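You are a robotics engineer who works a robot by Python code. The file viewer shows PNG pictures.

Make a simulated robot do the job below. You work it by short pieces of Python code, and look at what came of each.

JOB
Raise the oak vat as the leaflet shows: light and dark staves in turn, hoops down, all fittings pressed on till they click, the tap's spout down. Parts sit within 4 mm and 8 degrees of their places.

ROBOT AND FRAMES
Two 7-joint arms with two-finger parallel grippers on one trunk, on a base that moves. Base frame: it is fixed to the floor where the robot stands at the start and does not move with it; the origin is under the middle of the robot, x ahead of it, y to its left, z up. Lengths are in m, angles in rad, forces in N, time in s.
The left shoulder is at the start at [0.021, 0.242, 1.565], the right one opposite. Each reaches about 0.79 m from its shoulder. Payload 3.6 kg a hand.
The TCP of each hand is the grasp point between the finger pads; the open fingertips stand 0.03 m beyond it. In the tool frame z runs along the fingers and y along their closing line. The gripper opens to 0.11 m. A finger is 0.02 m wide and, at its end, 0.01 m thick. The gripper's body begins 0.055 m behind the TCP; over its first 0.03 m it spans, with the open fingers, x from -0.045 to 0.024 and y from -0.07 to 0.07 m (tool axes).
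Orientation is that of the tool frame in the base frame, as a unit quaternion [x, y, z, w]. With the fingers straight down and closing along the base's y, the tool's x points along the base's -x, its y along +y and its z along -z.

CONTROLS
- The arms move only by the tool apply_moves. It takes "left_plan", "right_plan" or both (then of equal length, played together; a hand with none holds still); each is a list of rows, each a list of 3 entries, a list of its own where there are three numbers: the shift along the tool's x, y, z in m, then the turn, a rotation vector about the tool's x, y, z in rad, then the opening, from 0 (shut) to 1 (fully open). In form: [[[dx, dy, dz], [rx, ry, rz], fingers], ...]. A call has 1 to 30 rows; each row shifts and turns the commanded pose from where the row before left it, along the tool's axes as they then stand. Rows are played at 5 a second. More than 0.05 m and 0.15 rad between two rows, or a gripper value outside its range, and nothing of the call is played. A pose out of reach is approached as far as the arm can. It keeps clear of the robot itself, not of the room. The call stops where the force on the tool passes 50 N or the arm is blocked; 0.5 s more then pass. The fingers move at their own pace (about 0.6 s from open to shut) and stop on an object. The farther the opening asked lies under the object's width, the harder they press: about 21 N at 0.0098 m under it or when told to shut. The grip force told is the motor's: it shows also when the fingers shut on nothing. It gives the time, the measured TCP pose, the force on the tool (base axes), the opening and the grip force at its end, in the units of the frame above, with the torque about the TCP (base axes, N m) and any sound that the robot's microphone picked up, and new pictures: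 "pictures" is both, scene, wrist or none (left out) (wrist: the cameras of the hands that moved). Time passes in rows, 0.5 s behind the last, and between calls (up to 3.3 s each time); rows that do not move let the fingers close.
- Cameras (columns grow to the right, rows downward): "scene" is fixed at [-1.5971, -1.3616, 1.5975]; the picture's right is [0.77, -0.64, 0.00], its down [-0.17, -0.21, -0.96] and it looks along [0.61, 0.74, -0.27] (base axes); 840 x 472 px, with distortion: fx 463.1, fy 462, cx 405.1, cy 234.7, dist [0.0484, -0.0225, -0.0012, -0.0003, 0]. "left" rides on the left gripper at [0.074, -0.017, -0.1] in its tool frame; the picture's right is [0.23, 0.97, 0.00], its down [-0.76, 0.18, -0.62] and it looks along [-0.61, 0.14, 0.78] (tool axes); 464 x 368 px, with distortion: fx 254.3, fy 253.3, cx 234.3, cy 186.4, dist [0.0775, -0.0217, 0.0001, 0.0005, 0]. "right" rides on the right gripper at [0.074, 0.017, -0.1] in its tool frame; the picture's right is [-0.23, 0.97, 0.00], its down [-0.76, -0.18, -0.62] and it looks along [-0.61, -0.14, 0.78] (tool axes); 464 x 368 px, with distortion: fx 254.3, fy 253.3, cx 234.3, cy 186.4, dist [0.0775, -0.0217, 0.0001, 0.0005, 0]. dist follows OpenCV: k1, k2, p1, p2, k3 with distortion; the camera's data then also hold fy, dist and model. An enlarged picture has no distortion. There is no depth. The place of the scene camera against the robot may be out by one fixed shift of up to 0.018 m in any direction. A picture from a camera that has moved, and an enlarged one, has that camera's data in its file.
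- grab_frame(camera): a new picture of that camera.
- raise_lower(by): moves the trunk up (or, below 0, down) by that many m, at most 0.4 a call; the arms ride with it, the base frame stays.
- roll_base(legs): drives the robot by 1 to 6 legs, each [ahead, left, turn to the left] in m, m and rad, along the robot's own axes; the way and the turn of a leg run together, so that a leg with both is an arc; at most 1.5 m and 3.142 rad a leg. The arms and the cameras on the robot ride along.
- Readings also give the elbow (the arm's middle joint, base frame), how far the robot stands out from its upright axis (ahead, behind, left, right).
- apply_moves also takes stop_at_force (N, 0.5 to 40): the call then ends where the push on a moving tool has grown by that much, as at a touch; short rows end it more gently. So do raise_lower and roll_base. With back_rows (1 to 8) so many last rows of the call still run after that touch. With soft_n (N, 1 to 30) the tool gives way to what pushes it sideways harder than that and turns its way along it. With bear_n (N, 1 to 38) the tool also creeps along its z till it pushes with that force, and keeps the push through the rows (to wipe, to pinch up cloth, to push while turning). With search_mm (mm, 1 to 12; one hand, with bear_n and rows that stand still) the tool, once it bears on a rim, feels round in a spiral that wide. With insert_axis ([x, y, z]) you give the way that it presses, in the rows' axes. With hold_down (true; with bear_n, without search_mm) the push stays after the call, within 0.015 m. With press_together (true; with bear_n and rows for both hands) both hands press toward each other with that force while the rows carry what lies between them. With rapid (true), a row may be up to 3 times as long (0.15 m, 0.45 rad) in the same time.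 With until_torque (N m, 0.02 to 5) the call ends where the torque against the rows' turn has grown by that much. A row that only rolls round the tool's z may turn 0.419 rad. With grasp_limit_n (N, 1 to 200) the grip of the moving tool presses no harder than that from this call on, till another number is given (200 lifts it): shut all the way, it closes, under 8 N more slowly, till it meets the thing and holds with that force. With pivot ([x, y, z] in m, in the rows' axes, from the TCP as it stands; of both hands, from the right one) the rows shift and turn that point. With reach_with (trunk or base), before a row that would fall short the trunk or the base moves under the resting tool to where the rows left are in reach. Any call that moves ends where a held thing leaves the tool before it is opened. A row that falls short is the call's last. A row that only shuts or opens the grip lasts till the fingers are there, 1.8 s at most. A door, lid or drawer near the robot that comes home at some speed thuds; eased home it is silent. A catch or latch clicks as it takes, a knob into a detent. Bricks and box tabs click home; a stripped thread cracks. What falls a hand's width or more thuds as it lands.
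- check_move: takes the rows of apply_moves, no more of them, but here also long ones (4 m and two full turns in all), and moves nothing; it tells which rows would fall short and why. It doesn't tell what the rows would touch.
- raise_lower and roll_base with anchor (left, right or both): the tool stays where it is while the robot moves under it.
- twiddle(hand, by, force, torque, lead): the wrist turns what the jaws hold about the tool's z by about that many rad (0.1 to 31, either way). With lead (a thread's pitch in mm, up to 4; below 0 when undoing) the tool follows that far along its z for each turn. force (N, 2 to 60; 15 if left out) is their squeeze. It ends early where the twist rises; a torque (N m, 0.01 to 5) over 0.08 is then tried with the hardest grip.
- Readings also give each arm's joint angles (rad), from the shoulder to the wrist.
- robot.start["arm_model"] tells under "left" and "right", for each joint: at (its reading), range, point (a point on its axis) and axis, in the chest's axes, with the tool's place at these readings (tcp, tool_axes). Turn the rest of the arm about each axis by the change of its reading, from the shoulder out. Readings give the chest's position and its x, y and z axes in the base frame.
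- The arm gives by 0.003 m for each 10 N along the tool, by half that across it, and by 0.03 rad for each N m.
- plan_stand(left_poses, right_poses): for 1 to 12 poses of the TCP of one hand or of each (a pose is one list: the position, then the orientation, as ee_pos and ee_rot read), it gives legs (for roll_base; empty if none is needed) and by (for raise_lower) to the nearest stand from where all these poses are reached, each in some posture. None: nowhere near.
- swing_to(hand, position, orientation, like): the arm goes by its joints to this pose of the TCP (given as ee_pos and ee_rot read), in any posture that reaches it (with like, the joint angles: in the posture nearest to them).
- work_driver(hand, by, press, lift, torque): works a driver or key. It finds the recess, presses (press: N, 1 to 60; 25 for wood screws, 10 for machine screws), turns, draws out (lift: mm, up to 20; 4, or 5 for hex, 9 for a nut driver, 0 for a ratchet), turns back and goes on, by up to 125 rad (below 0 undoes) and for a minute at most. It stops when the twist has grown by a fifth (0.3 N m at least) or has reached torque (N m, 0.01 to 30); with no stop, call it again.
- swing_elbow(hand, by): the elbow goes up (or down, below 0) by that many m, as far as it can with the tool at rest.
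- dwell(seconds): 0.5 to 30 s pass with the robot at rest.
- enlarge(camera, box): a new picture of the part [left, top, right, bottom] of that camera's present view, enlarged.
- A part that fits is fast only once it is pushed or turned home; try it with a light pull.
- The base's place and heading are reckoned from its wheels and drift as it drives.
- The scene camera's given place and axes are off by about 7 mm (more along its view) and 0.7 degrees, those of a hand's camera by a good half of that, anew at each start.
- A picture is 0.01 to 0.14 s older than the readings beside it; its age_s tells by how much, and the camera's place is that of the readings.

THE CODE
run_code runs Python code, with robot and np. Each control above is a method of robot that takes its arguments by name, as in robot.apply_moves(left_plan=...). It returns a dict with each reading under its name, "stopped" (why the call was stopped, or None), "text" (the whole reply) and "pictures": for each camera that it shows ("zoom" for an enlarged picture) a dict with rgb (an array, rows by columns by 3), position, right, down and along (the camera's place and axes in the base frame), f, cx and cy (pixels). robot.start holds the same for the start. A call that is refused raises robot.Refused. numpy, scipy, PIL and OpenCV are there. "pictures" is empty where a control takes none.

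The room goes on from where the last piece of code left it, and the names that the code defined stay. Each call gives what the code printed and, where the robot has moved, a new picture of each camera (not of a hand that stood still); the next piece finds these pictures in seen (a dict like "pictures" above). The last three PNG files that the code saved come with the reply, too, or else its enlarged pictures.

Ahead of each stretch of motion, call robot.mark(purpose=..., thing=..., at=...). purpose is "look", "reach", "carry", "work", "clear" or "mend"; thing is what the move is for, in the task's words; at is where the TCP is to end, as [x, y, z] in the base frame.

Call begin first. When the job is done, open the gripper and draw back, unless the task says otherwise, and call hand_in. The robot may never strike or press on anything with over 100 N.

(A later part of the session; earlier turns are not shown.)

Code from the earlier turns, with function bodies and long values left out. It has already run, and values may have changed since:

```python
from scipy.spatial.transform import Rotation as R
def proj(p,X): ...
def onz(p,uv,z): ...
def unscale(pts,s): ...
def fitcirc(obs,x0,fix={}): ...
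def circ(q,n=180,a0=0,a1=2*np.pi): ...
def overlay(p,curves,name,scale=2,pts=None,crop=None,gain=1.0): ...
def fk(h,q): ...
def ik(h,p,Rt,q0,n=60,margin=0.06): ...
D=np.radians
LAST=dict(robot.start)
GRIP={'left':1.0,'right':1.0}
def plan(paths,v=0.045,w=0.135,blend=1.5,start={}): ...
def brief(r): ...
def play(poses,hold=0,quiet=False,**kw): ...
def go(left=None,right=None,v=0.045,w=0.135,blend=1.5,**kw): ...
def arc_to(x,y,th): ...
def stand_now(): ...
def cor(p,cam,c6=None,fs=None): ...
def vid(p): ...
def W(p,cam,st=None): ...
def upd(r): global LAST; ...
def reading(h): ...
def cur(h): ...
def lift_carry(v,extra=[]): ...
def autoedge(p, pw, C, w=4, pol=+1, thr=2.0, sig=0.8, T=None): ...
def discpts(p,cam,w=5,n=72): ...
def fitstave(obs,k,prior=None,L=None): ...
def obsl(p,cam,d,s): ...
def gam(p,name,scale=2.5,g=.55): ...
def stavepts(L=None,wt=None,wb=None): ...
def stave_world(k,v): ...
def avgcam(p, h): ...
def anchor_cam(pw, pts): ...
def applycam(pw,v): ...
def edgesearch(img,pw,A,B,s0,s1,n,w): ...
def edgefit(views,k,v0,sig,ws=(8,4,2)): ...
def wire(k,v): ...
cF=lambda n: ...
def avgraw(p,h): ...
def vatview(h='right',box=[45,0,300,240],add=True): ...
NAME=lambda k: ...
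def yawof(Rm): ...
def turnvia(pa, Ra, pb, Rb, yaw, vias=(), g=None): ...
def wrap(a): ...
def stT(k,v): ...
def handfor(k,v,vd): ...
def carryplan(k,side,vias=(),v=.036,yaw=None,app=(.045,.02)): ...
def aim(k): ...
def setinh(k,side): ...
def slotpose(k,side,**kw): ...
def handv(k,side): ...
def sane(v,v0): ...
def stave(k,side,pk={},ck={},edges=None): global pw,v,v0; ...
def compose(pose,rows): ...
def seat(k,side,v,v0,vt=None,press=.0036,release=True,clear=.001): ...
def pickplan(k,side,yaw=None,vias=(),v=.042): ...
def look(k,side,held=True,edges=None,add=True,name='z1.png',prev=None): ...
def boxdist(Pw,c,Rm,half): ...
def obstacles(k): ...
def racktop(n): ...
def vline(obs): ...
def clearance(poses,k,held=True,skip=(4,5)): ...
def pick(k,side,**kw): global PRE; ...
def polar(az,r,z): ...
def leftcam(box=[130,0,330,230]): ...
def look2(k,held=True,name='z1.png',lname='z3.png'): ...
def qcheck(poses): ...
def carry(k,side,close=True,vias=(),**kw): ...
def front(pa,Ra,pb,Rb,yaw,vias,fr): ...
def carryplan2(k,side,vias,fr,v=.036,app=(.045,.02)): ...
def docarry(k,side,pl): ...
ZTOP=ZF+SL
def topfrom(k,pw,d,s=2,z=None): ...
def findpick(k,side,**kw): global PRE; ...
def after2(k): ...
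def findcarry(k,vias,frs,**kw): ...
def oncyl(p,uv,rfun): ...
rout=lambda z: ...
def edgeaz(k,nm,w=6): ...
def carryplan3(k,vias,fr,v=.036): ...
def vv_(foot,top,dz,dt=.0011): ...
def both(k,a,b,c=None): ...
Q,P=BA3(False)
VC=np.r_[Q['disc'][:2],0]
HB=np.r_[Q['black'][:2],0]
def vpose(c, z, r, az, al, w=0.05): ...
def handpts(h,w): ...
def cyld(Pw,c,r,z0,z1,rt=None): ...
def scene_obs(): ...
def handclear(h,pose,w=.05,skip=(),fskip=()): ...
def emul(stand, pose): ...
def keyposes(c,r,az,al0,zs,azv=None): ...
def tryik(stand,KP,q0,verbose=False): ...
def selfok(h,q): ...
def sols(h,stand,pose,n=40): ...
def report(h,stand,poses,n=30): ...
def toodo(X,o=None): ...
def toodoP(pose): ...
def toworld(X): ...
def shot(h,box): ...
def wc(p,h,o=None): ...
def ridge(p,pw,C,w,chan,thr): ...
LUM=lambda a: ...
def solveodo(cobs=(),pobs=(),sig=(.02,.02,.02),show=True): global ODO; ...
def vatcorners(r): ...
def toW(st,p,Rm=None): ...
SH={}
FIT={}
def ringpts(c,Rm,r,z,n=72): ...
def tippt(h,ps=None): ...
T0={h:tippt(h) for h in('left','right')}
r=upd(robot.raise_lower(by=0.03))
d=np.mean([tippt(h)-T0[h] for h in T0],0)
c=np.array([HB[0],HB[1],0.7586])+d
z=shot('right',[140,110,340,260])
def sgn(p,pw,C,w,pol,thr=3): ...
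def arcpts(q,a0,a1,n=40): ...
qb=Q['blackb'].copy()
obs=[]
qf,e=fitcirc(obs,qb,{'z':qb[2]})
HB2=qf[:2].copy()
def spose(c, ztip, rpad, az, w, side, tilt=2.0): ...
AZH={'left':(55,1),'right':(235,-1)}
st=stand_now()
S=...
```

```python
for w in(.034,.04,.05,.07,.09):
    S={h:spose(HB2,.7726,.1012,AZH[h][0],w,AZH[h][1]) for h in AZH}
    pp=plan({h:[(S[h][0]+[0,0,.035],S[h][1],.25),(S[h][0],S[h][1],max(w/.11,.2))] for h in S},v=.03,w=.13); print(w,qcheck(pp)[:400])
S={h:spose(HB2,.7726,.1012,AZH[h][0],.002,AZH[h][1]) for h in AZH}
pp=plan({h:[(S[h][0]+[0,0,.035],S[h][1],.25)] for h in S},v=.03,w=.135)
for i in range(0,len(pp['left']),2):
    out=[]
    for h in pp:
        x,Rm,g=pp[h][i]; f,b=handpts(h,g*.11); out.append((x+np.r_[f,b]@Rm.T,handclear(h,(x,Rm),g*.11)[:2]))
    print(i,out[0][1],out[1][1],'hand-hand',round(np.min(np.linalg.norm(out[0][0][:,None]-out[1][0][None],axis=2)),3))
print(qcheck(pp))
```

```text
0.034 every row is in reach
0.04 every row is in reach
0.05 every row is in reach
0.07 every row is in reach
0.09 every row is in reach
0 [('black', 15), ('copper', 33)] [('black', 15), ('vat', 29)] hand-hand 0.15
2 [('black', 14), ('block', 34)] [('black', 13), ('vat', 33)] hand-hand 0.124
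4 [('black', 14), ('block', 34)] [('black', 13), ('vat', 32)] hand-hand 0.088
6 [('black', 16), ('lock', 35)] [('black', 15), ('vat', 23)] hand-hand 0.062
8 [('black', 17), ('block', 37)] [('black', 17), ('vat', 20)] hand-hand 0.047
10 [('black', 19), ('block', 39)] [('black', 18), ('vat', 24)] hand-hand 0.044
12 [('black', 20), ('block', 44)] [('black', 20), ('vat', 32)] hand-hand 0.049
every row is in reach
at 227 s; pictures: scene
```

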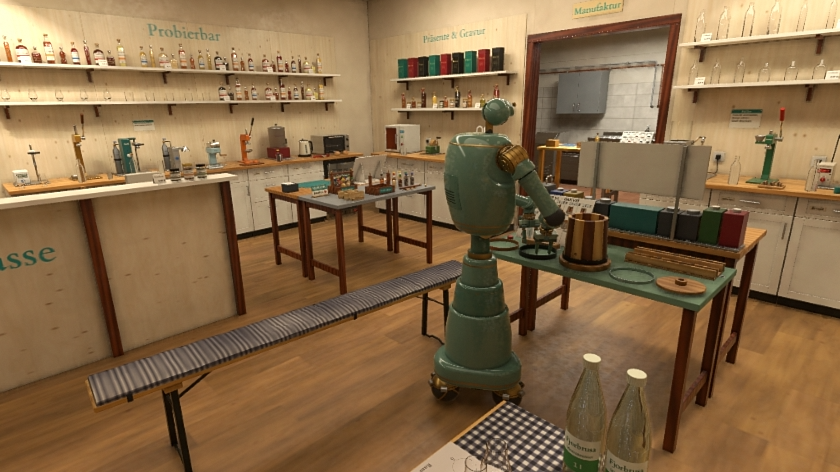

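```python
z=robot.enlarge(camera='scene',box=[495,185,595,265])['pictures']['zoom']; pw=W(z,'scene'); print(z['rgb'].shape)
def boxedges(x0,x1,y0,y1,z0,z1,n=12):
    o=[]
    for x in(x0,x1):
        for y in(y0,y1): o+=[[x,y,zz] for zz in np.linspace(z0,z1,5)]
        for zz in(z0,z1): o+=[[x,y,zz] for y in np.linspace(y0,y1,n)]
    return np.array(o)
BE=boxedges(-.045,.024,-.07,.07,-.085,-.055)
overlay(pw,[reading(h)[0]+BE@reading(h)[1].T for h in('left','right')],'z.png',1.6,gain=1.8)
gam(z,'z2.png',1.6,.6)
```

```text
(475, 840, 3)
at 227 s; pictures: z.png, z2.png
```

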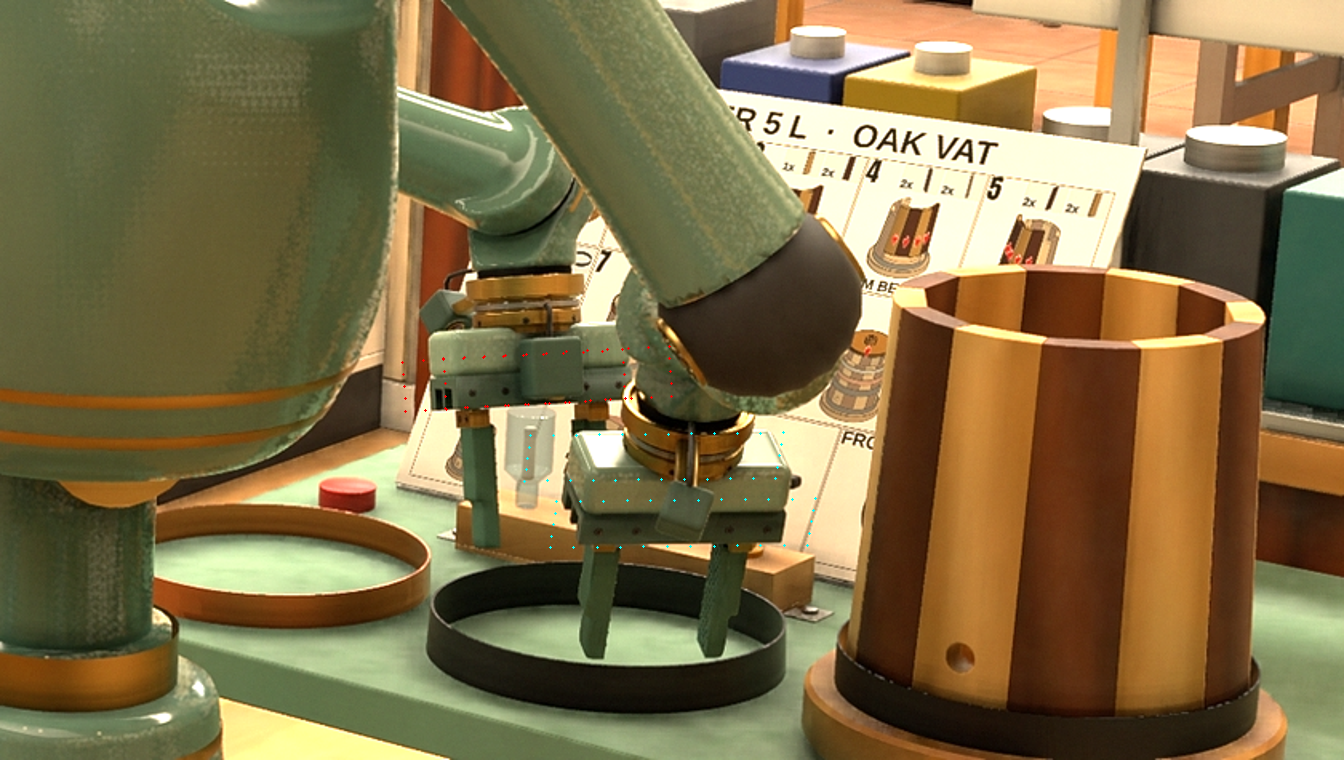

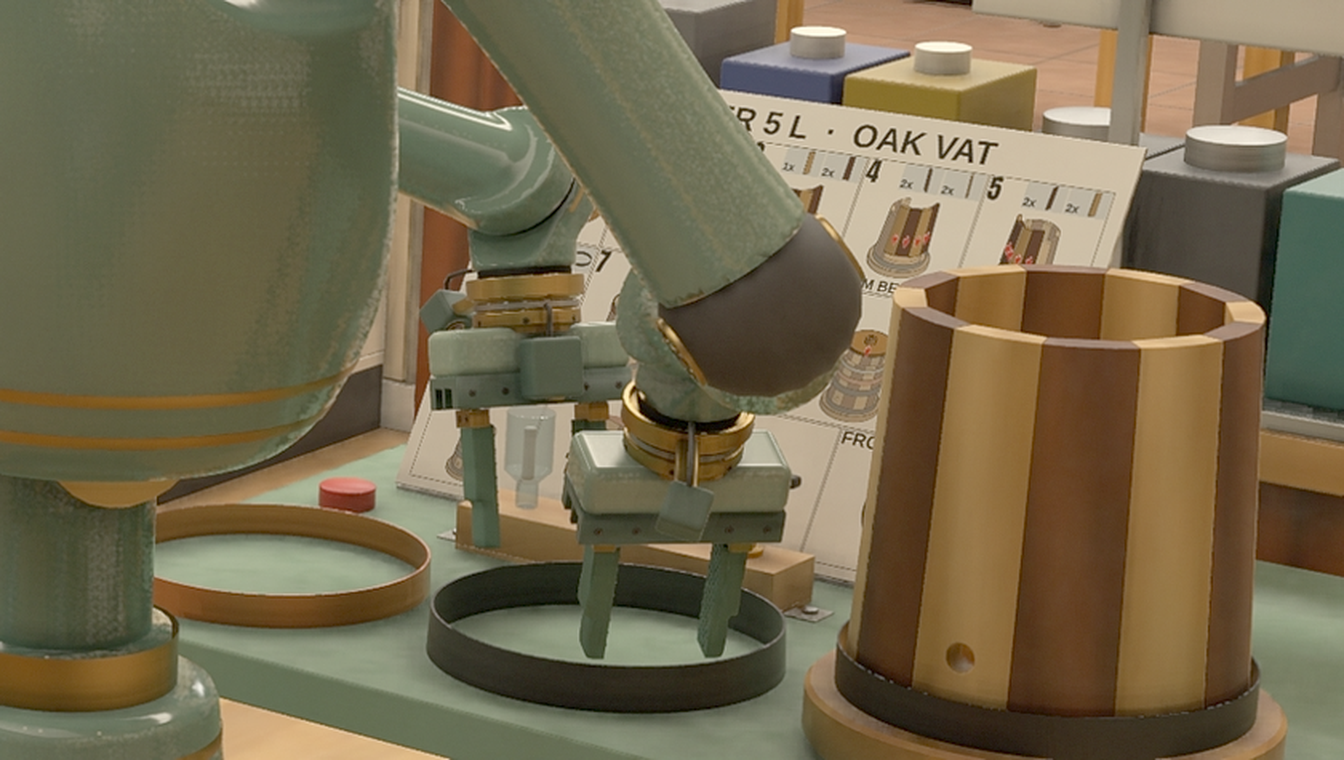

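```python
def chestW(): return np.array(LAST['chest position']),np.array(LAST['chest axes']).T
def jointsW(h,q):
    c,M=chestW(); x,Rm,Pj,Ax=fk(h,q); return c+M@x,M@Rm,c+Pj@M.T,Ax@M.T
def ikW(h,pose,q0):
    c,M=chestW(); return ik(h,M.T@(pose[0]-c),M.T@pose[1],q0)
cv=[]
for h in('left','right'):
    x,Rm,Pj,Ax=jointsW(h,np.array(LAST[h+'_joint angles'])); print(h,x.round(3)); print(np.c_[Pj,Ax,(Pj-x)@Rm][3:].round(3))
    cv.append(np.concatenate([Pj[i]+np.linspace(-.06,.06,13)[:,None]*Ax[i] for i in(4,5,6)]))
overlay(pw,cv,'z.png',1.6,gain=1.3)
S29={h:spose(HB2,.7726,.1012,AZH[h][0],.029,AZH[h][1]) for h in AZH}
JJ={}
for h,q0 in(('left',[.6,.5,-1.15,1.35,1.25,-1.5,1.0]),('right',[.6,.2,-1.3,1.3,1.1,-1.6,1.8])):
    q,e=ikW(h,S29[h],q0); x,Rm,Pj,Ax=jointsW(h,q); JJ[h]=Pj; print(h,q.round(2),e); print(np.c_[Pj,Ax][3:].round(3))
print(np.linalg.norm(JJ['left'][3:,None]-JJ['right'][None,3:],axis=2).round(3))
```

```text
left [0.592 0.163 0.83 ]
[[ 0.49   0.445  1.114 -0.721 -0.101 -0.685  0.098 -0.237 -0.324]
 [ 0.543  0.379  1.068 -0.394  0.874  0.285  0.084 -0.157 -0.272]
 [ 0.62   0.208  1.012 -0.773  0.016  0.634 -0.    -0.    -0.19 ]
 [ 0.612  0.195  0.96   0.147  0.233  0.961 -0.    -0.    -0.135]]
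right [ 0.462 -0.01   0.829]
[[ 0.208 -0.222  1.086  0.615 -0.538  0.576  0.244  0.053 -0.337]
 [ 0.284 -0.177  1.046  0.737  0.652 -0.177  0.174  0.025 -0.276]
 [ 0.428 -0.05   1.012  0.849 -0.309 -0.428  0.     0.    -0.19 ]
 [ 0.438 -0.038  0.959  0.179  0.207 -0.962  0.     0.    -0.135]]
left [ 0.63  0.39 -1.19  1.3   1.14 -1.54  1.11] 6.830153971557842e-05
[[ 0.483  0.388  1.097 -0.775 -0.044 -0.631]
 [ 0.526  0.316  1.049 -0.289  0.912  0.291]
 [ 0.582  0.137  0.992 -0.865  0.119  0.486]
 [ 0.583  0.139  0.937 -0.02  -0.029  0.999]]
right [ 0.65  0.1  -1.31  1.18  1.1  -1.62  1.77] 4.718779532011659e-05
[[ 0.267 -0.149  1.086  0.618 -0.542  0.569]
 [ 0.343 -0.11   1.041  0.758  0.603 -0.249]
 [ 0.491  0.008  0.992  0.783 -0.363 -0.506]
 [ 0.49   0.006  0.937 -0.02  -0.029 -0.999]]
[[0.579 0.521 0.394 0.414]
 [0.533 0.464 0.315 0.331]
 [0.436 0.348 0.158 0.169]
 [0.453 0.361 0.169 0.162]]
at 227 s; pictures: z.png
```

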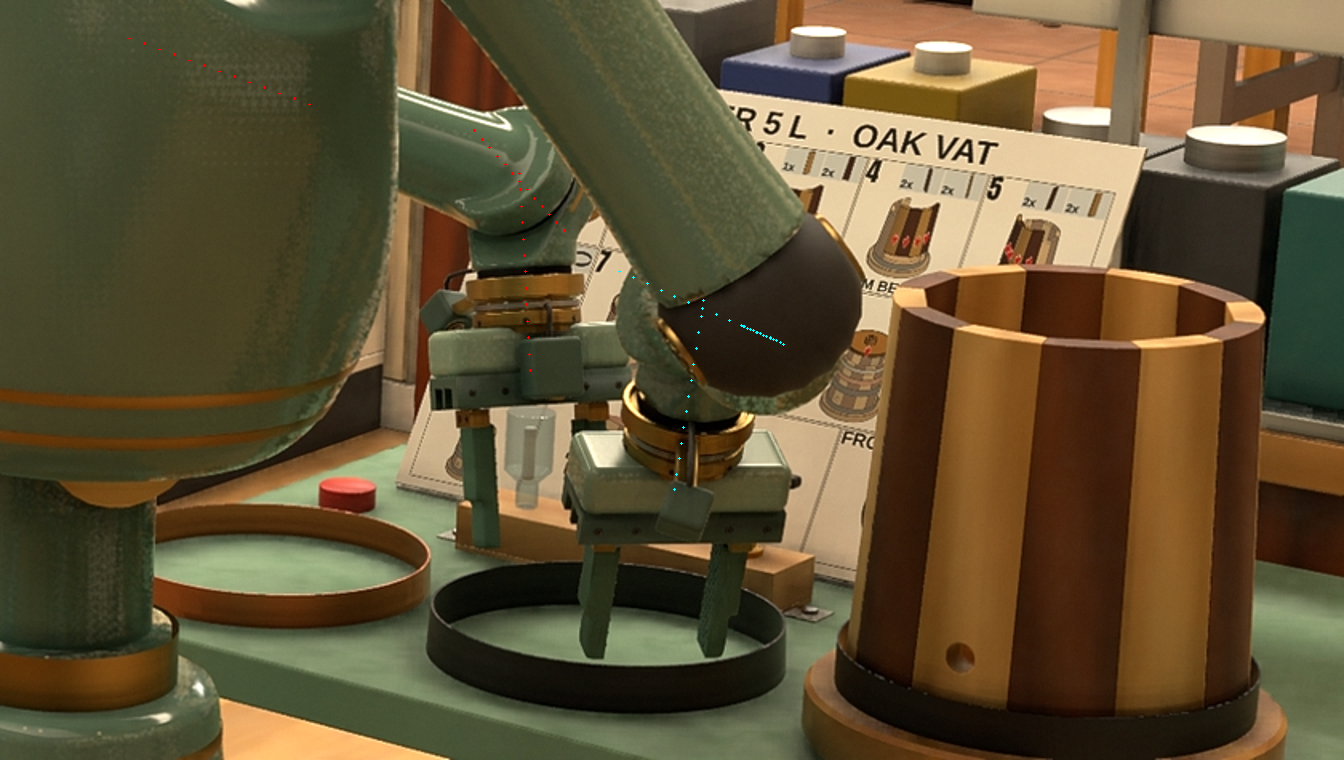

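```python
robot.mark(purpose='mend',thing='black hoop',at=list(map(float,S['right'][0])))
r=play(pp,pictures='wrist')
def pads(h,ps=None,w=None):
    x,Rm=ps or cur(h); w=LAST[h+'_gripper_width'] if w is None else w
    return [x+np.array([[xx,s*w/2,zz] for xx in(-.01,.01) for zz in np.linspace(-.03,.03,7)])@Rm.T for s in(-1,1)]
qt=Q['black'].copy(); qt[:2]=HB2; qb[:2]=HB2
for h in('left','right'):
    p=shot(h,[0,0,464,368]); SH[h]=p; pw=wc(p,h)
    overlay(pw,[circ(qt)[::3],circ(qb)[::3]]+pads(h),h+'.png',2,gain=1.8)
```

```text
t=230.0 stopped=None
 left p=[0.5948 0.1553 0.8391] F=[0.2, -0.2, -1.0] M=[-0.01, 0.05, 0.0] w=0.0271 gf=0.1 q=[ 0.58  0.43 -1.04  1.44  1.18 -1.73  1.14]
 right p=[ 0.4806 -0.0096  0.8375] F=[0.0, -0.3, 0.0] M=[0.02, 0.02, 0.0] w=0.0277 gf=0.0 q=[ 0.46  0.09 -0.96  1.38  1.   -1.94  1.74] 
 left joints allow a turn about the tool's z of: [4.189, -2.269] | right joints allow a turn about the tool's z of: [1.396, -4.887]
 err left [0.7 1.2 1.2] mm [-0.1   0.18  0.13] deg; rows 13
 err right [-0.1 -0.7  0.2] mm [-0.01 -0.07 -0.18] deg; rows 13
at 230 s; pictures: scene, right, left, left.png, right.png
```

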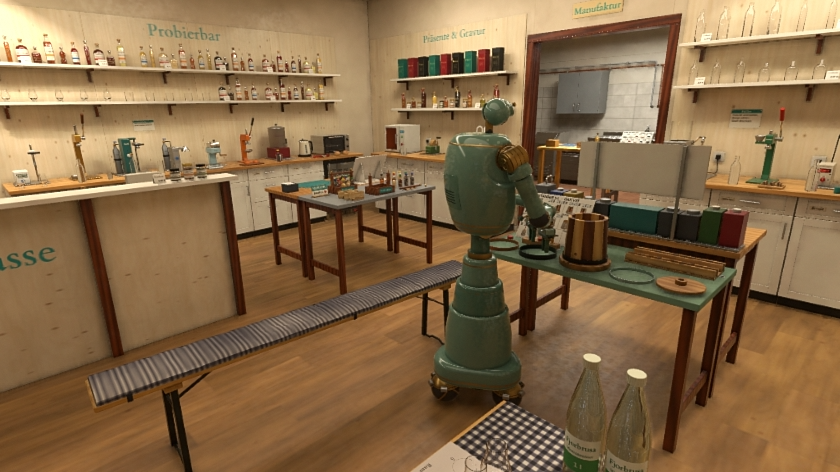

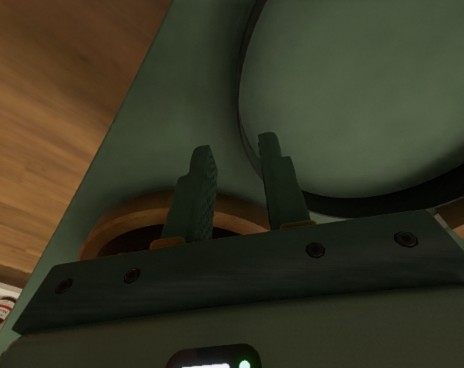

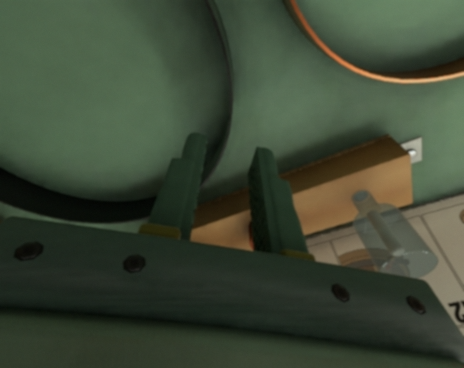

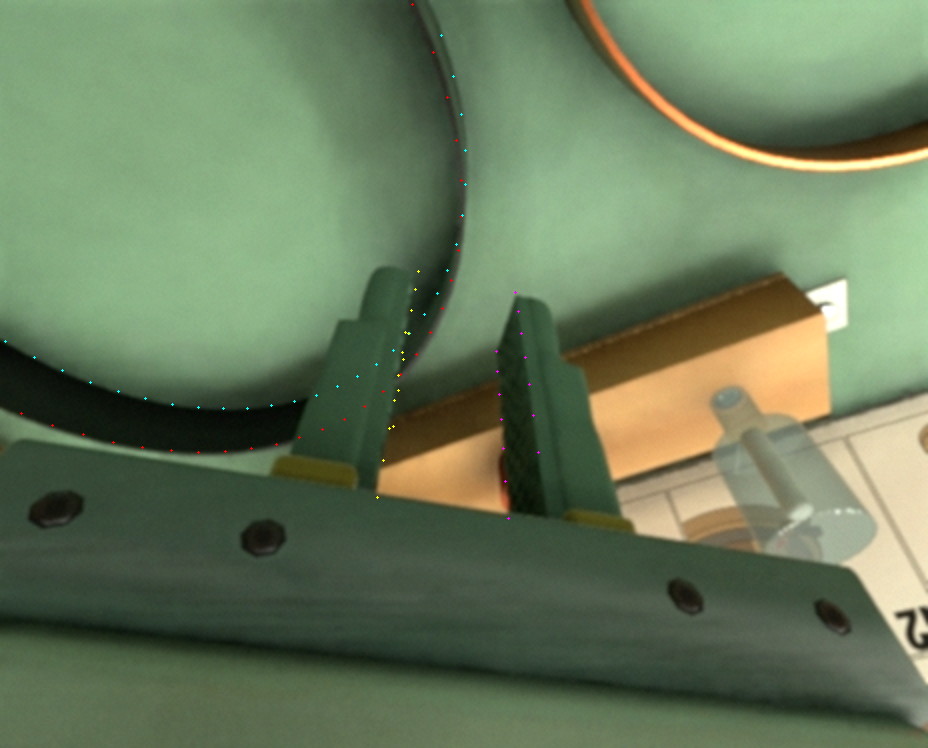

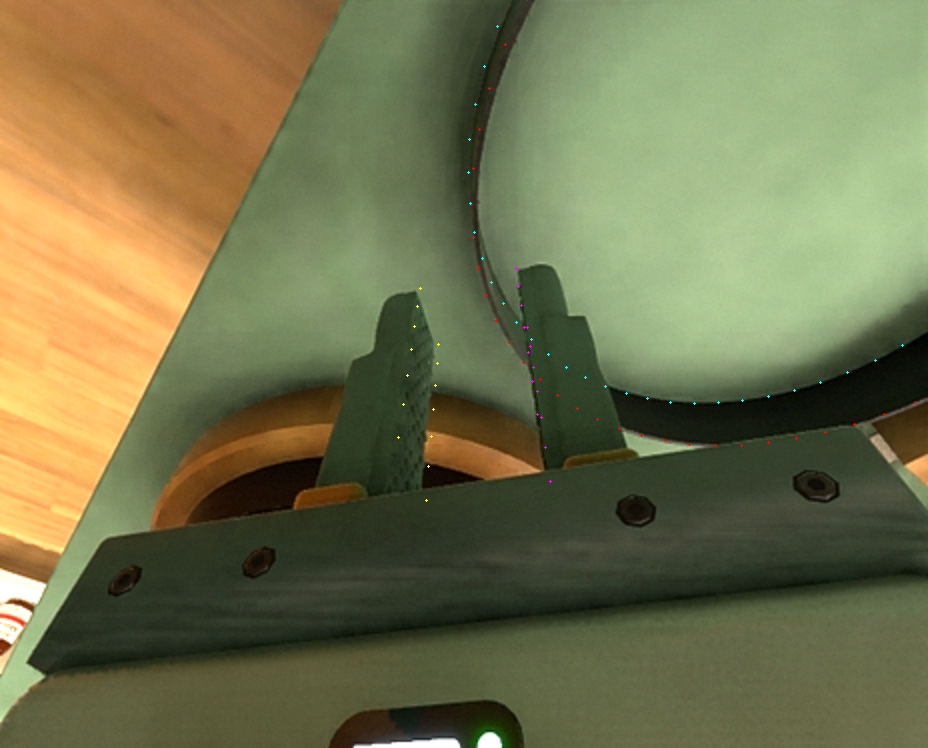

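```python
FIT['L4']=wc(shot('left',[330,150,464,300]),'left')
S={h:spose(HB2,.7726,.1015,AZH[h][0],.002,AZH[h][1]) for h in AZH}
r=go(**{h:[(S[h][0],S[h][1],.16)] for h in S},v=.014,w=.1,blend=1,stop_at_force=8)
if not r['stopped']:
    r=upd(robot.apply_moves(left_plan=[[[0,0,0],[0,0,0],0.]]*2,right_plan=[[[0,0,0],[0,0,0],0.]]*2)); GRIP.update(left=0.,right=0.); brief(r)
    G0={h:cur(h) for h in S}; print({h:((G0[h][0]-S[h][0])*1e3).round(1) for h in S})
```

```text
t=232.3 stopped=None
 left p=[0.5936 0.1542 0.8023] F=[0.6, 0.8, -0.1] M=[-0.03, -0.01, -0.02] w=0.0174 gf=0.0 q=[ 0.56  0.38 -1.06  1.3   1.1  -1.59  1.05]
 right p=[ 0.4795 -0.0086  0.8028] F=[-0.2, 0.6, 0.2] M=[-0.02, 0.0, -0.01] w=0.0174 gf=0.1 q=[ 0.46  0.06 -0.99  1.23  0.92 -1.76  1.65] 
 left joints allow a turn about the tool's z of: [4.189, -2.443] | right joints allow a turn about the tool's z of: [1.571, -4.887]
 err left [-0.6 -0.1  0. ] mm [-0.27  0.03  0.21] deg; rows 4
 err right [0.6 0.3 0.4] mm [-0.03  0.12 -0.15] deg; rows 4
t=233.2 stopped=None
 left p=[0.5939 0.1528 0.802 ] F=[2.8, 0.1, 0.6] M=[0.23, -0.15, 0.02] w=0.0024 gf=21.3 q=[ 0.56  0.38 -1.06  1.3   1.09 -1.59  1.05]
 right p=[ 0.4785 -0.0093  0.8034] F=[-2.4, 0.5, 0.3] M=[-0.13, 0.06, 0.37] w=0.0018 gf=21.2 q=[ 0.46  0.06 -0.99  1.23  0.92 -1.77  1.64] 
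 left joints allow a turn about the tool's z of: [4.189, -2.443] | right joints allow a turn about the tool's z of: [1.571, -4.887]
{'left': array([-0.4, -1.1, -0.6]), 'right': array([-0.6, -0.2,  0.8])}
at 233 s; pictures: scene, right, left, 376_zoom.png
```

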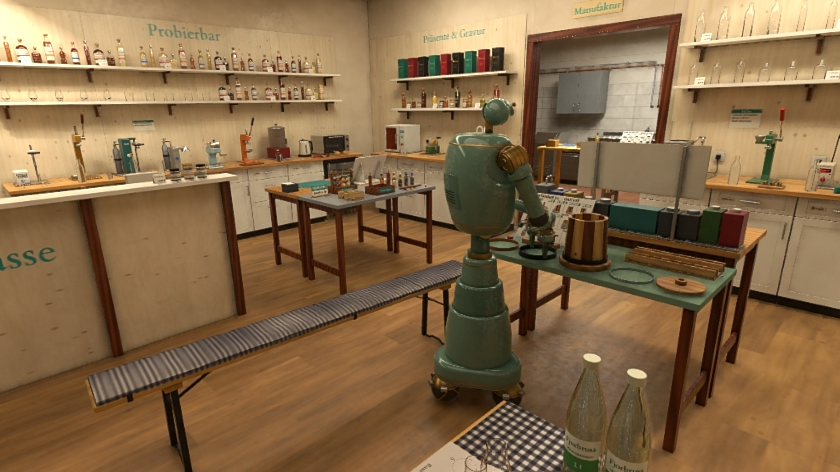

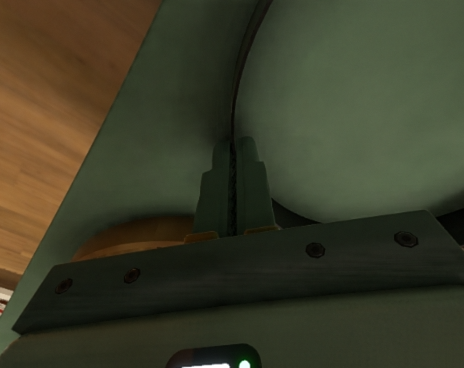

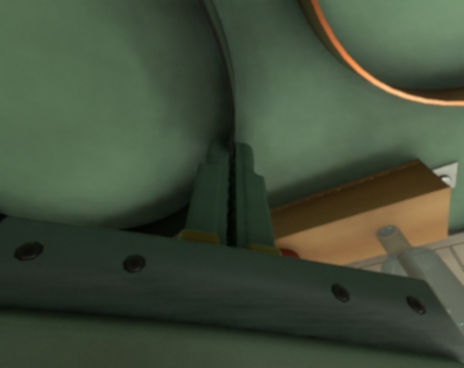

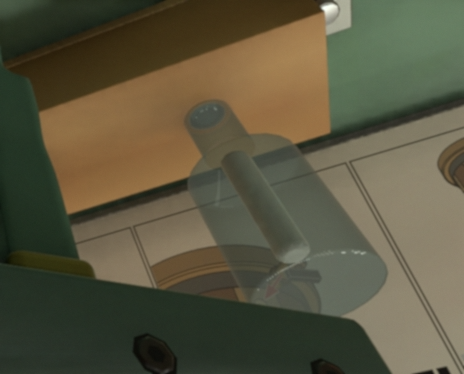

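```python
robot.mark(purpose='carry',thing='black hoop',at=[0.52,-0.255,0.96])
r=upd(robot.raise_lower(by=0.04)); brief(r)
def hoopfromhands(G0,c0):
    G={h:cur(h) for h in G0}; Rs=R.from_matrix([G[h][1]@G0[h][1].T for h in G0]).mean().as_matrix()
    a0=G0['left'][0]-G0['right'][0]; a1=G['left'][0]-G['right'][0]; b=Rs@a0; ax=np.cross(b,a1)/np.linalg.norm(b)/np.linalg.norm(a1)
    Rs=R.from_rotvec(ax).as_matrix()@Rs
    return (G['left'][0]+G['right'][0])/2+Rs@(c0-(G0['left'][0]+G0['right'][0])/2),Rs
C0=np.array([HB2[0],HB2[1],.7586]); c,Rs=hoopfromhands(G0,C0); print(c,np.degrees(R.from_matrix(Rs).as_rotvec()))
for h in('left','right'):
    p=shot(h,[0,0,464,368]); SH[h]=p; pw=cor(p,h)
    overlay(pw,[ringpts(c,Rs,.1,.028),ringpts(c,Rs,.1012,0)],h+'.png',2,gain=1.8)
```

```text
t=234.3 stopped=None
 left p=[0.5947 0.1528 0.8409] F=[2.4, -0.1, -0.9] M=[0.15, -0.3, -0.02] w=0.0024 gf=21.2 q=[ 0.44  0.28 -0.82  1.26  0.96 -1.68  0.95]
 right p=[ 0.4793 -0.009   0.8424] F=[-3.0, -0.7, -0.6] M=[-0.09, 0.19, 0.39] w=0.0020 gf=21.0 q=[ 0.47  0.06 -1.01  1.2   0.92 -1.74  1.63] 
 
[0.538  0.0725 0.7978] [-0.2795 -0.0917 -0.2166]
at 234 s; pictures: scene, right, left, left.png, right.png
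```

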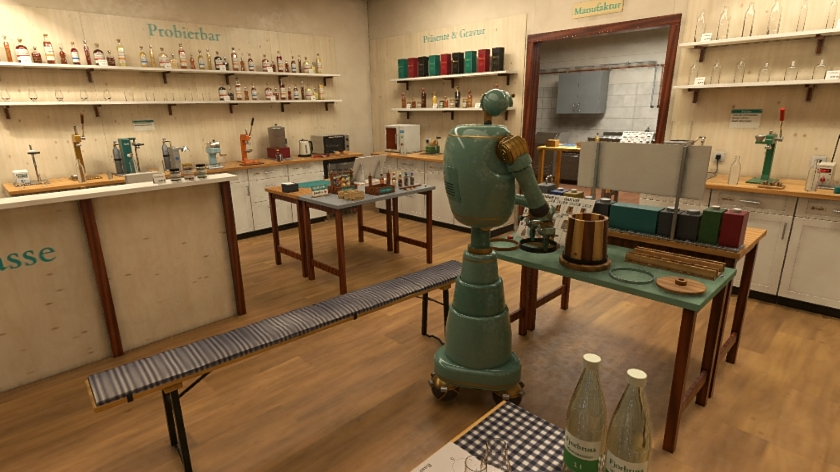

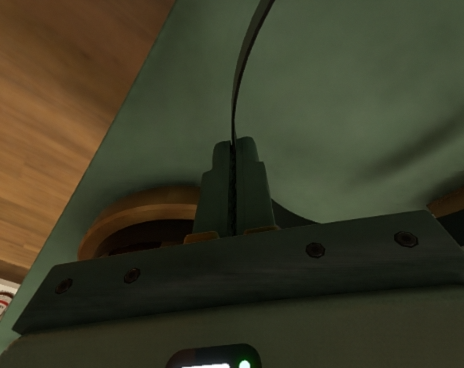

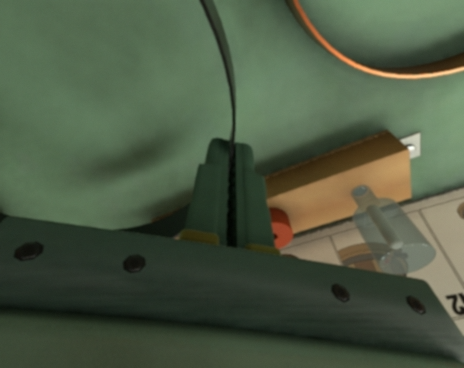

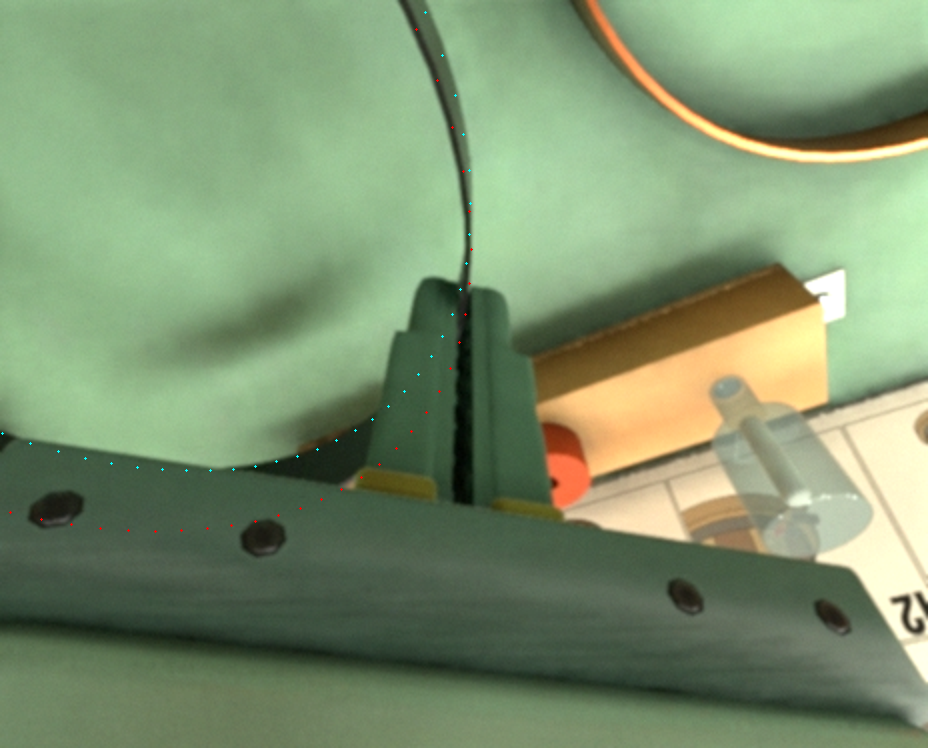

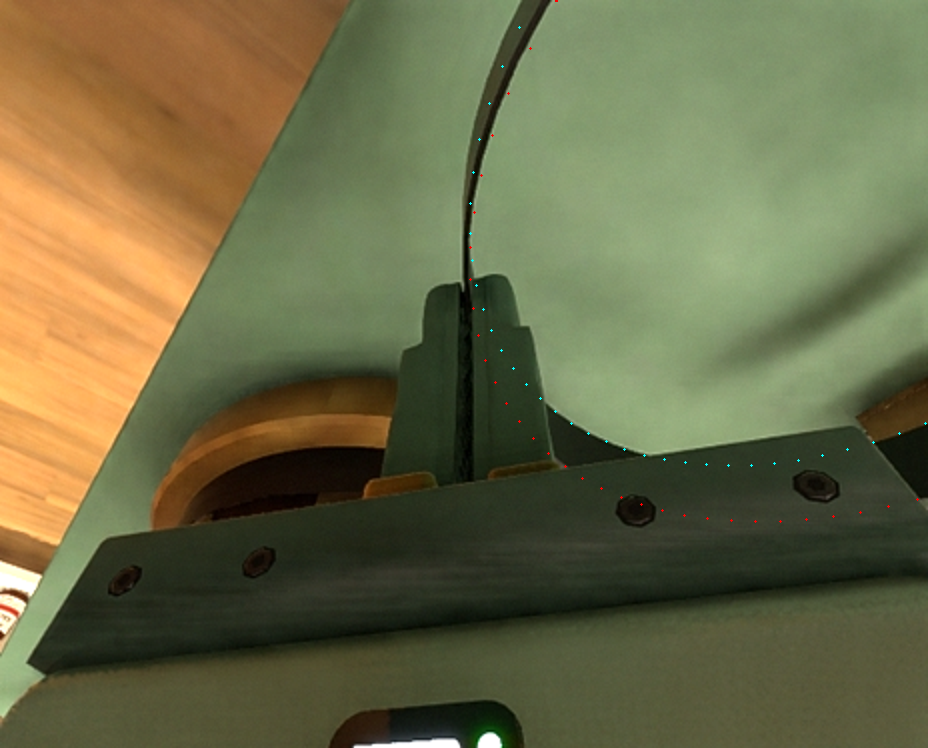

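```python
r=upd(robot.raise_lower(by=0.247)); brief(r)
c,Rs=hoopfromhands(G0,C0); print(c,np.degrees(R.from_matrix(Rs).as_rotvec()))
if not r['stopped'] and c[2]>1.038 and min(r['left_gripper_width'],r['right_gripper_width'])>.0008:
    x0,y0,t0=LAST['robot x, y, heading']; leg=arc_to(x0+VC[0]-c[0],y0-0.1827-c[1],t0); print(leg)
    r=upd(robot.roll_base(legs=[leg])); brief(r); print(r['robot x, y, heading'])
    c,Rs=hoopfromhands(G0,C0); print(c,np.degrees(R.from_matrix(Rs).as_rotvec()))
    for h in('left','right'):
        p=shot(h,[0,0,464,368]); SH[h]=p; pw=cor(p,h)
        overlay(pw,[ringpts(c,Rs,.1,.028),ringpts(c,Rs,.1012,0),vatcorners(.0924),vatcorners(.0787),circ(Q['disc'])[::3],circ(Q['h0'])[::3]],h+'.png',2,gain=1.6)
```

```text
t=237.7 stopped=None
 left p=[0.5947 0.1531 1.0884] F=[3.5, 1.6, -1.7] M=[0.18, -0.26, -0.01] w=0.0024 gf=21.2 q=[ 0.35  0.17 -0.6   1.22  0.82 -1.74  0.82]
 right p=[ 0.4797 -0.0084  1.0898] F=[-3.8, -1.4, -0.5] M=[-0.1, 0.14, 0.37] w=0.0019 gf=21.0 q=[ 0.47  0.05 -1.01  1.16  0.93 -1.72  1.61] 
 
[0.5379 0.0732 1.0448] [-0.1364 -0.2062 -0.0885]
[0.13059775173910784, -0.22282571697870038, 0.0]
t=240.5 stopped=None
 left p=[ 0.6298 -0.1052  1.088 ] F=[2.8, 1.1, -2.4] M=[0.16, -0.16, -0.03] w=0.0023 gf=21.5 q=[ 0.35  0.16 -0.6   1.22  0.82 -1.74  0.82]
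 right p=[ 0.5133 -0.2682  1.0893] F=[-2.9, -0.1, -0.5] M=[-0.11, 0.13, 0.39] w=0.0019 gf=21.6 q=[ 0.47  0.05 -1.01  1.15  0.93 -1.72  1.6 ] 
 
[0.1922, -0.0941, -0.401]
[ 0.5719 -0.1858  1.045 ] [-0.0188 -0.062  -0.1276]
at 240 s; pictures: scene, right, left, left.png, right.png
```

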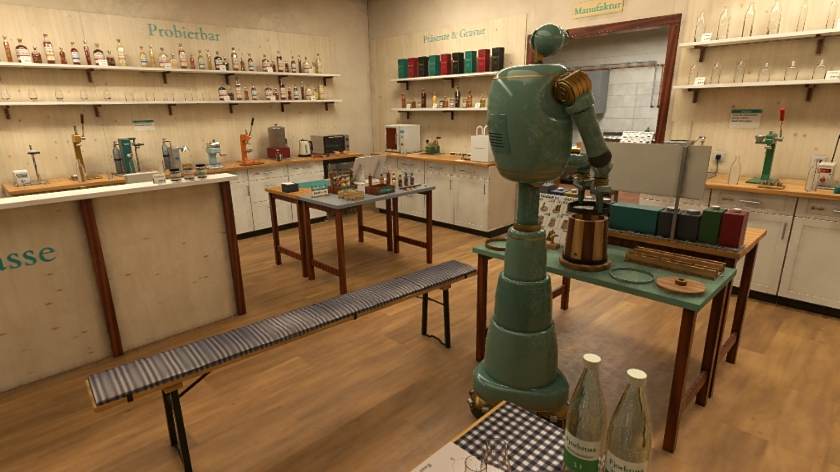

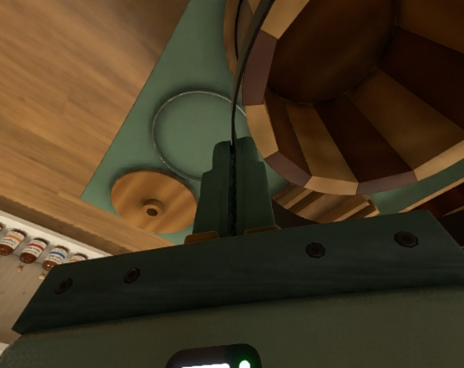

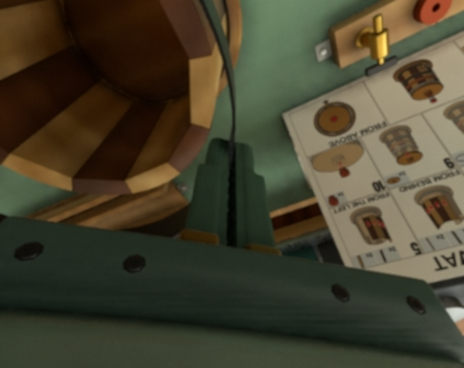

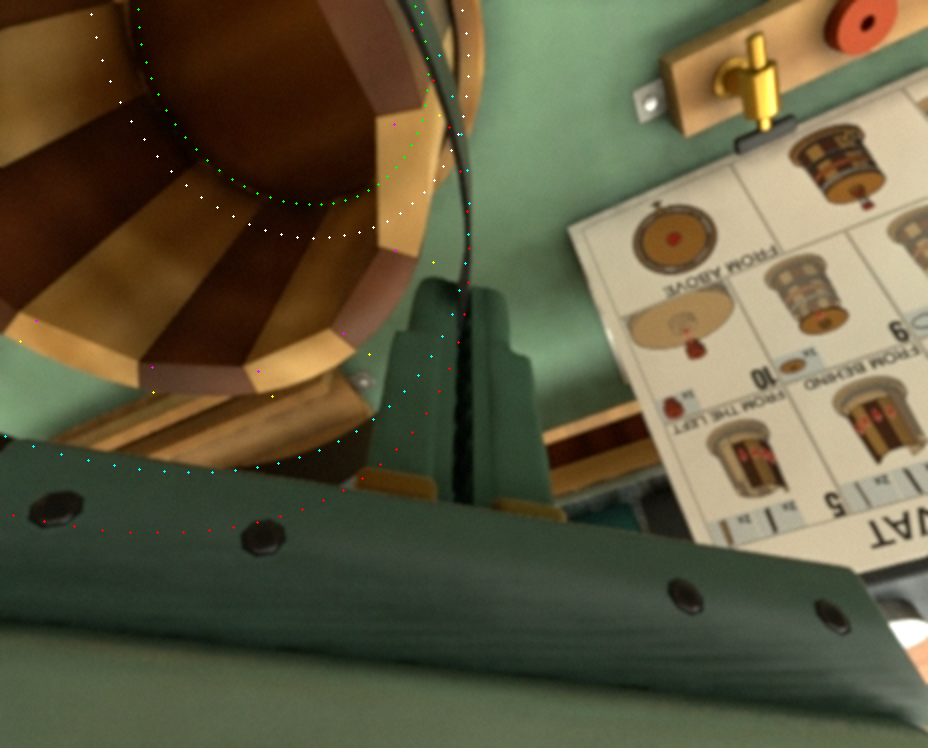

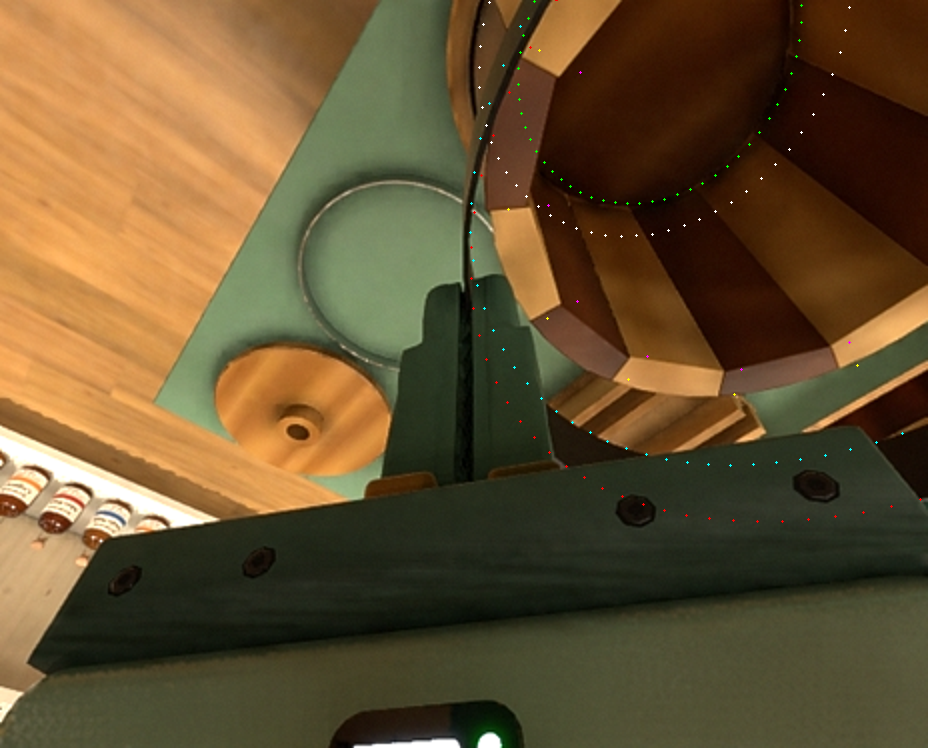

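```python
def cornerobs(p,h,pts,r,scale=2):
    uv=unscale(np.array(pts,float),scale); Cn=vatcorners(r); pr=proj(wc(p,h),Cn)
    idx=[int(np.argmin(np.linalg.norm(pr-u,axis=1))) for u in uv]; return (p,h,uv,Cn[idx])
PO=[cornerobs(SH['right'],'right',[(558,76),(527,206),(561,305),(627,357),(724,369),(831,346)],.0787),
    cornerobs(SH['right'],'right',[(522,56),(492,211),(532,320),(613,380),(718,395),(838,367)],.0924),
    cornerobs(SH['left'],'left',[(377,116),(379,247),(330,329),(244,367),(140,360),(20,313)],.0787),
    cornerobs(SH['left'],'left',[(421,106),(417,256),(355,347),(259,393),(139,387),(3,333)],.0924)]
for po in PO:
    X=onz(cor(po[0],po[1]),po[2],ZTOP); d=X-po[3]; print(po[1],(d.mean(0)*1e3).round(1),(d.std(0)*1e3).round(1))
solveodo(pobs=PO)
pts=ridge(SH['right'],wc(SH['right'],'right'),arcpts(Q['galv'],0,360,90),4,lambda a:a[...,0]+a[...,2]-a[...,1],4); print(len(pts))
solveodo(pobs=PO,cobs=[(SH['right'],'right',pts,Q['galv'])])
for h in('left','right'):
    overlay(wc(SH[h],h),[vatcorners(.0924),vatcorners(.0787),circ(Q['disc'])[::3],circ(Q['galv'])[::3],circ(Q['lid'])[::3],np.array([P['bung'],P['screw'],P['spout']])],h+'.png',2,gain=1.6)
print(toodo([VC[0],-.1827,ZTOP]),c)
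```

```text
right [-4.6 -5.4  0. ] [0.8 0.4 0. ]
right [-4.  -4.9  0. ] [0.7 0.5 0. ]
left [-4.2 -3.4  0. ] [0.5 0.9 0. ]
left [-4.6 -3.6  0. ] [0.5 0.6 0. ]
ODO [4.1 4.4] -0.12 n 51 med 1.72
48
ODO [4.3 4.9] 0.12 n 99 med 1.12
[ 0.5684 -0.1875  1.0134] [ 0.5719 -0.1858  1.045 ]
at 240 s; pictures: left.png, right.png
```

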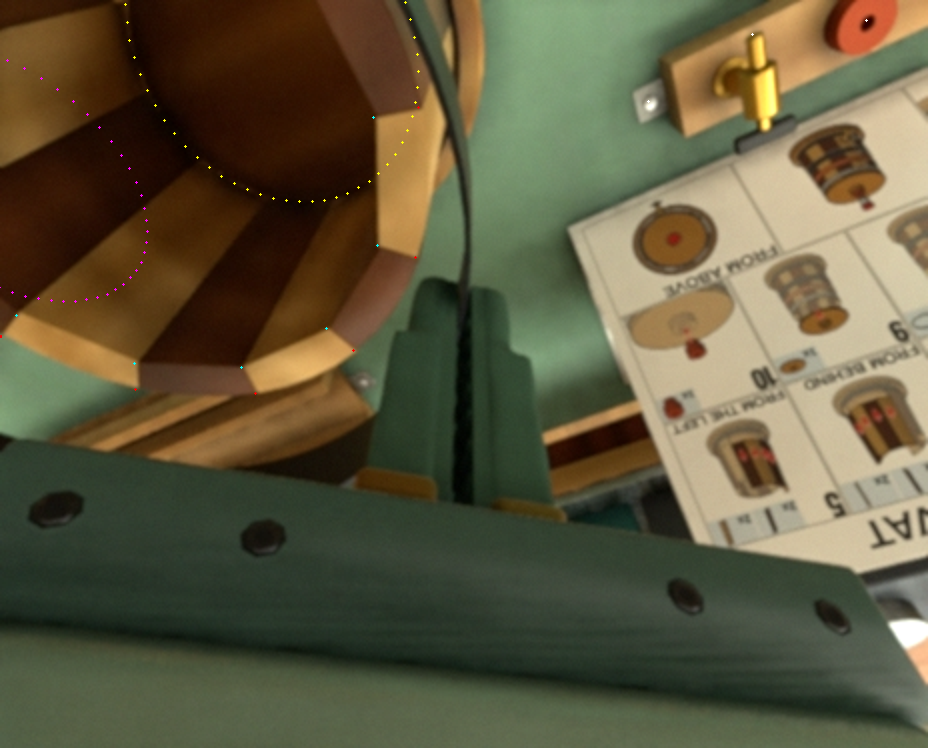

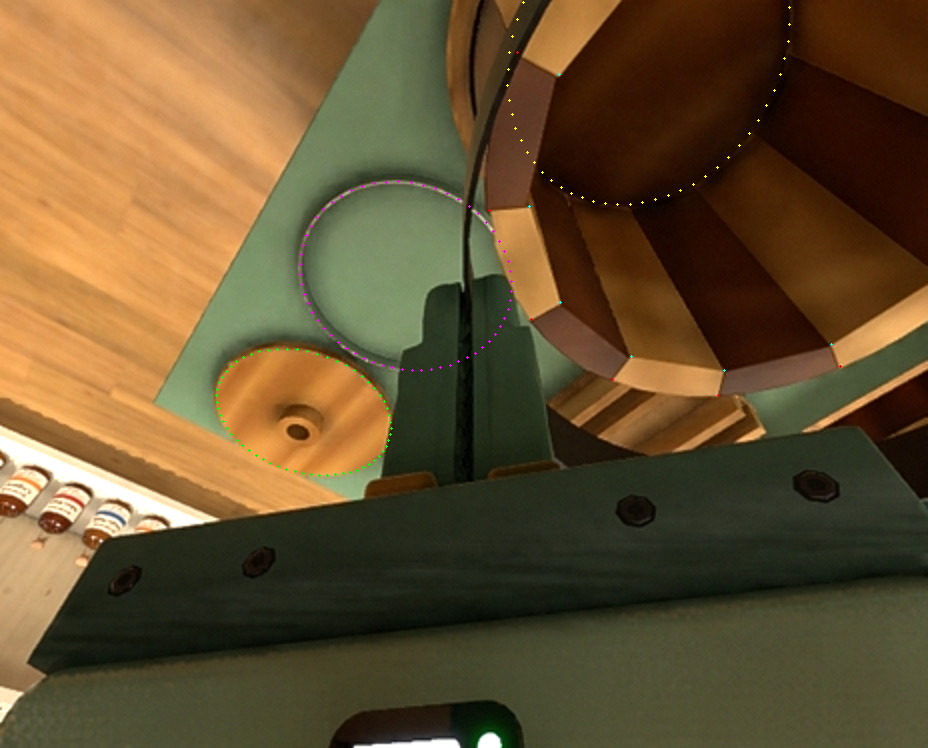

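```python
VO=np.array([.5684,-.1873])
def rigid(d,G=None,g=None,dR=np.eye(3),about=None):
    G=G or {h:cur(h) for h in('left','right')}; about=(G['left'][0]+G['right'][0])/2 if about is None else about
    return {h:[(about+dR@(G[h][0]-about)+d,dR@G[h][1],g)] for h in G}
d=np.r_[VO-[.5715,-.1864],-.012]
print(qcheck(plan(rigid(d+[0,0,-.085]),v=.02)))
r=go(**rigid(d),v=.008,blend=1)
G={h:cur(h) for h in G0}; tipz=np.mean([G[h][0][2]-.03 for h in G]); print(tipz,(G['left'][0]+G['right'][0])/2)
r=upd(robot.raise_lower(by=float(ZTOP+.005-tipz),stop_at_force=6)); brief(r)
G={h:cur(h) for h in G0}; print([G[h][0][2]-.03-ZTOP for h in G],(G['left'][0]+G['right'][0])/2)
c,Rs=hoopfromhands(G0,C0); print(c,np.degrees(R.from_matrix(Rs).as_rotvec()))
for h in('left','right'):
    p=shot(h,[0,0,464,368]); SH[h]=p
    overlay(wc(p,h),[vatcorners(.0924),vatcorners(.0787)],h+'.png',2,gain=1.8)
z=robot.enlarge(camera='scene',box=[550,170,630,270])['pictures']['zoom']; gam(z,'z.png',1.5,.7)
```

```text
every row is in reach
t=241.3 stopped=None
 left p=[ 0.6277 -0.1062  1.0762] F=[1.1, -1.3, -0.9] M=[0.12, -0.1, -0.05] w=0.0023 gf=21.8 q=[ 0.36  0.16 -0.61  1.17  0.79 -1.68  0.8 ]
 right p=[ 0.5109 -0.2682  1.0783] F=[-0.5, 1.0, -0.4] M=[-0.05, 0.07, 0.36] w=0.0018 gf=20.8 q=[ 0.47  0.04 -1.02  1.11  0.91 -1.67  1.57] 
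 left joints allow a turn about the tool's z of: [4.014, -1.92] | right joints allow a turn about the tool's z of: [1.571, -4.712]
 err left [ 0.4 -0.  -0.2] mm [ 0.21 -0.21  0.04] deg; rows 3
 err right [0.6 0.4 0.5] mm [-0.03  0.15  0.46] deg; rows 3
1.0471635957869503 [ 0.5688 -0.1872  1.0772]
t=243.9 stopped=None
 left p=[ 0.6258 -0.1065  1.049 ] F=[0.5, -1.3, -1.4] M=[0.08, -0.07, -0.05] w=0.0023 gf=21.1 q=[ 0.28  0.02 -0.36  1.17  0.59 -1.72  0.65]
 right p=[ 0.5107 -0.2679  1.0482] F=[-0.5, 0.8, -1.1] M=[-0.05, 0.07, 0.34] w=0.0019 gf=21.4 q=[ 0.47  0.04 -1.03  1.11  0.91 -1.67  1.57] 
 
[np.float64(0.004481574571071567), np.float64(0.005190533098680117)] [ 0.5683 -0.1875  1.0482]
[ 0.5689 -0.1867  1.0042] [ 0.1493 -0.1266 -0.3782]
at 244 s; pictures: scene, right, left, left.png, right.png, z.png
```

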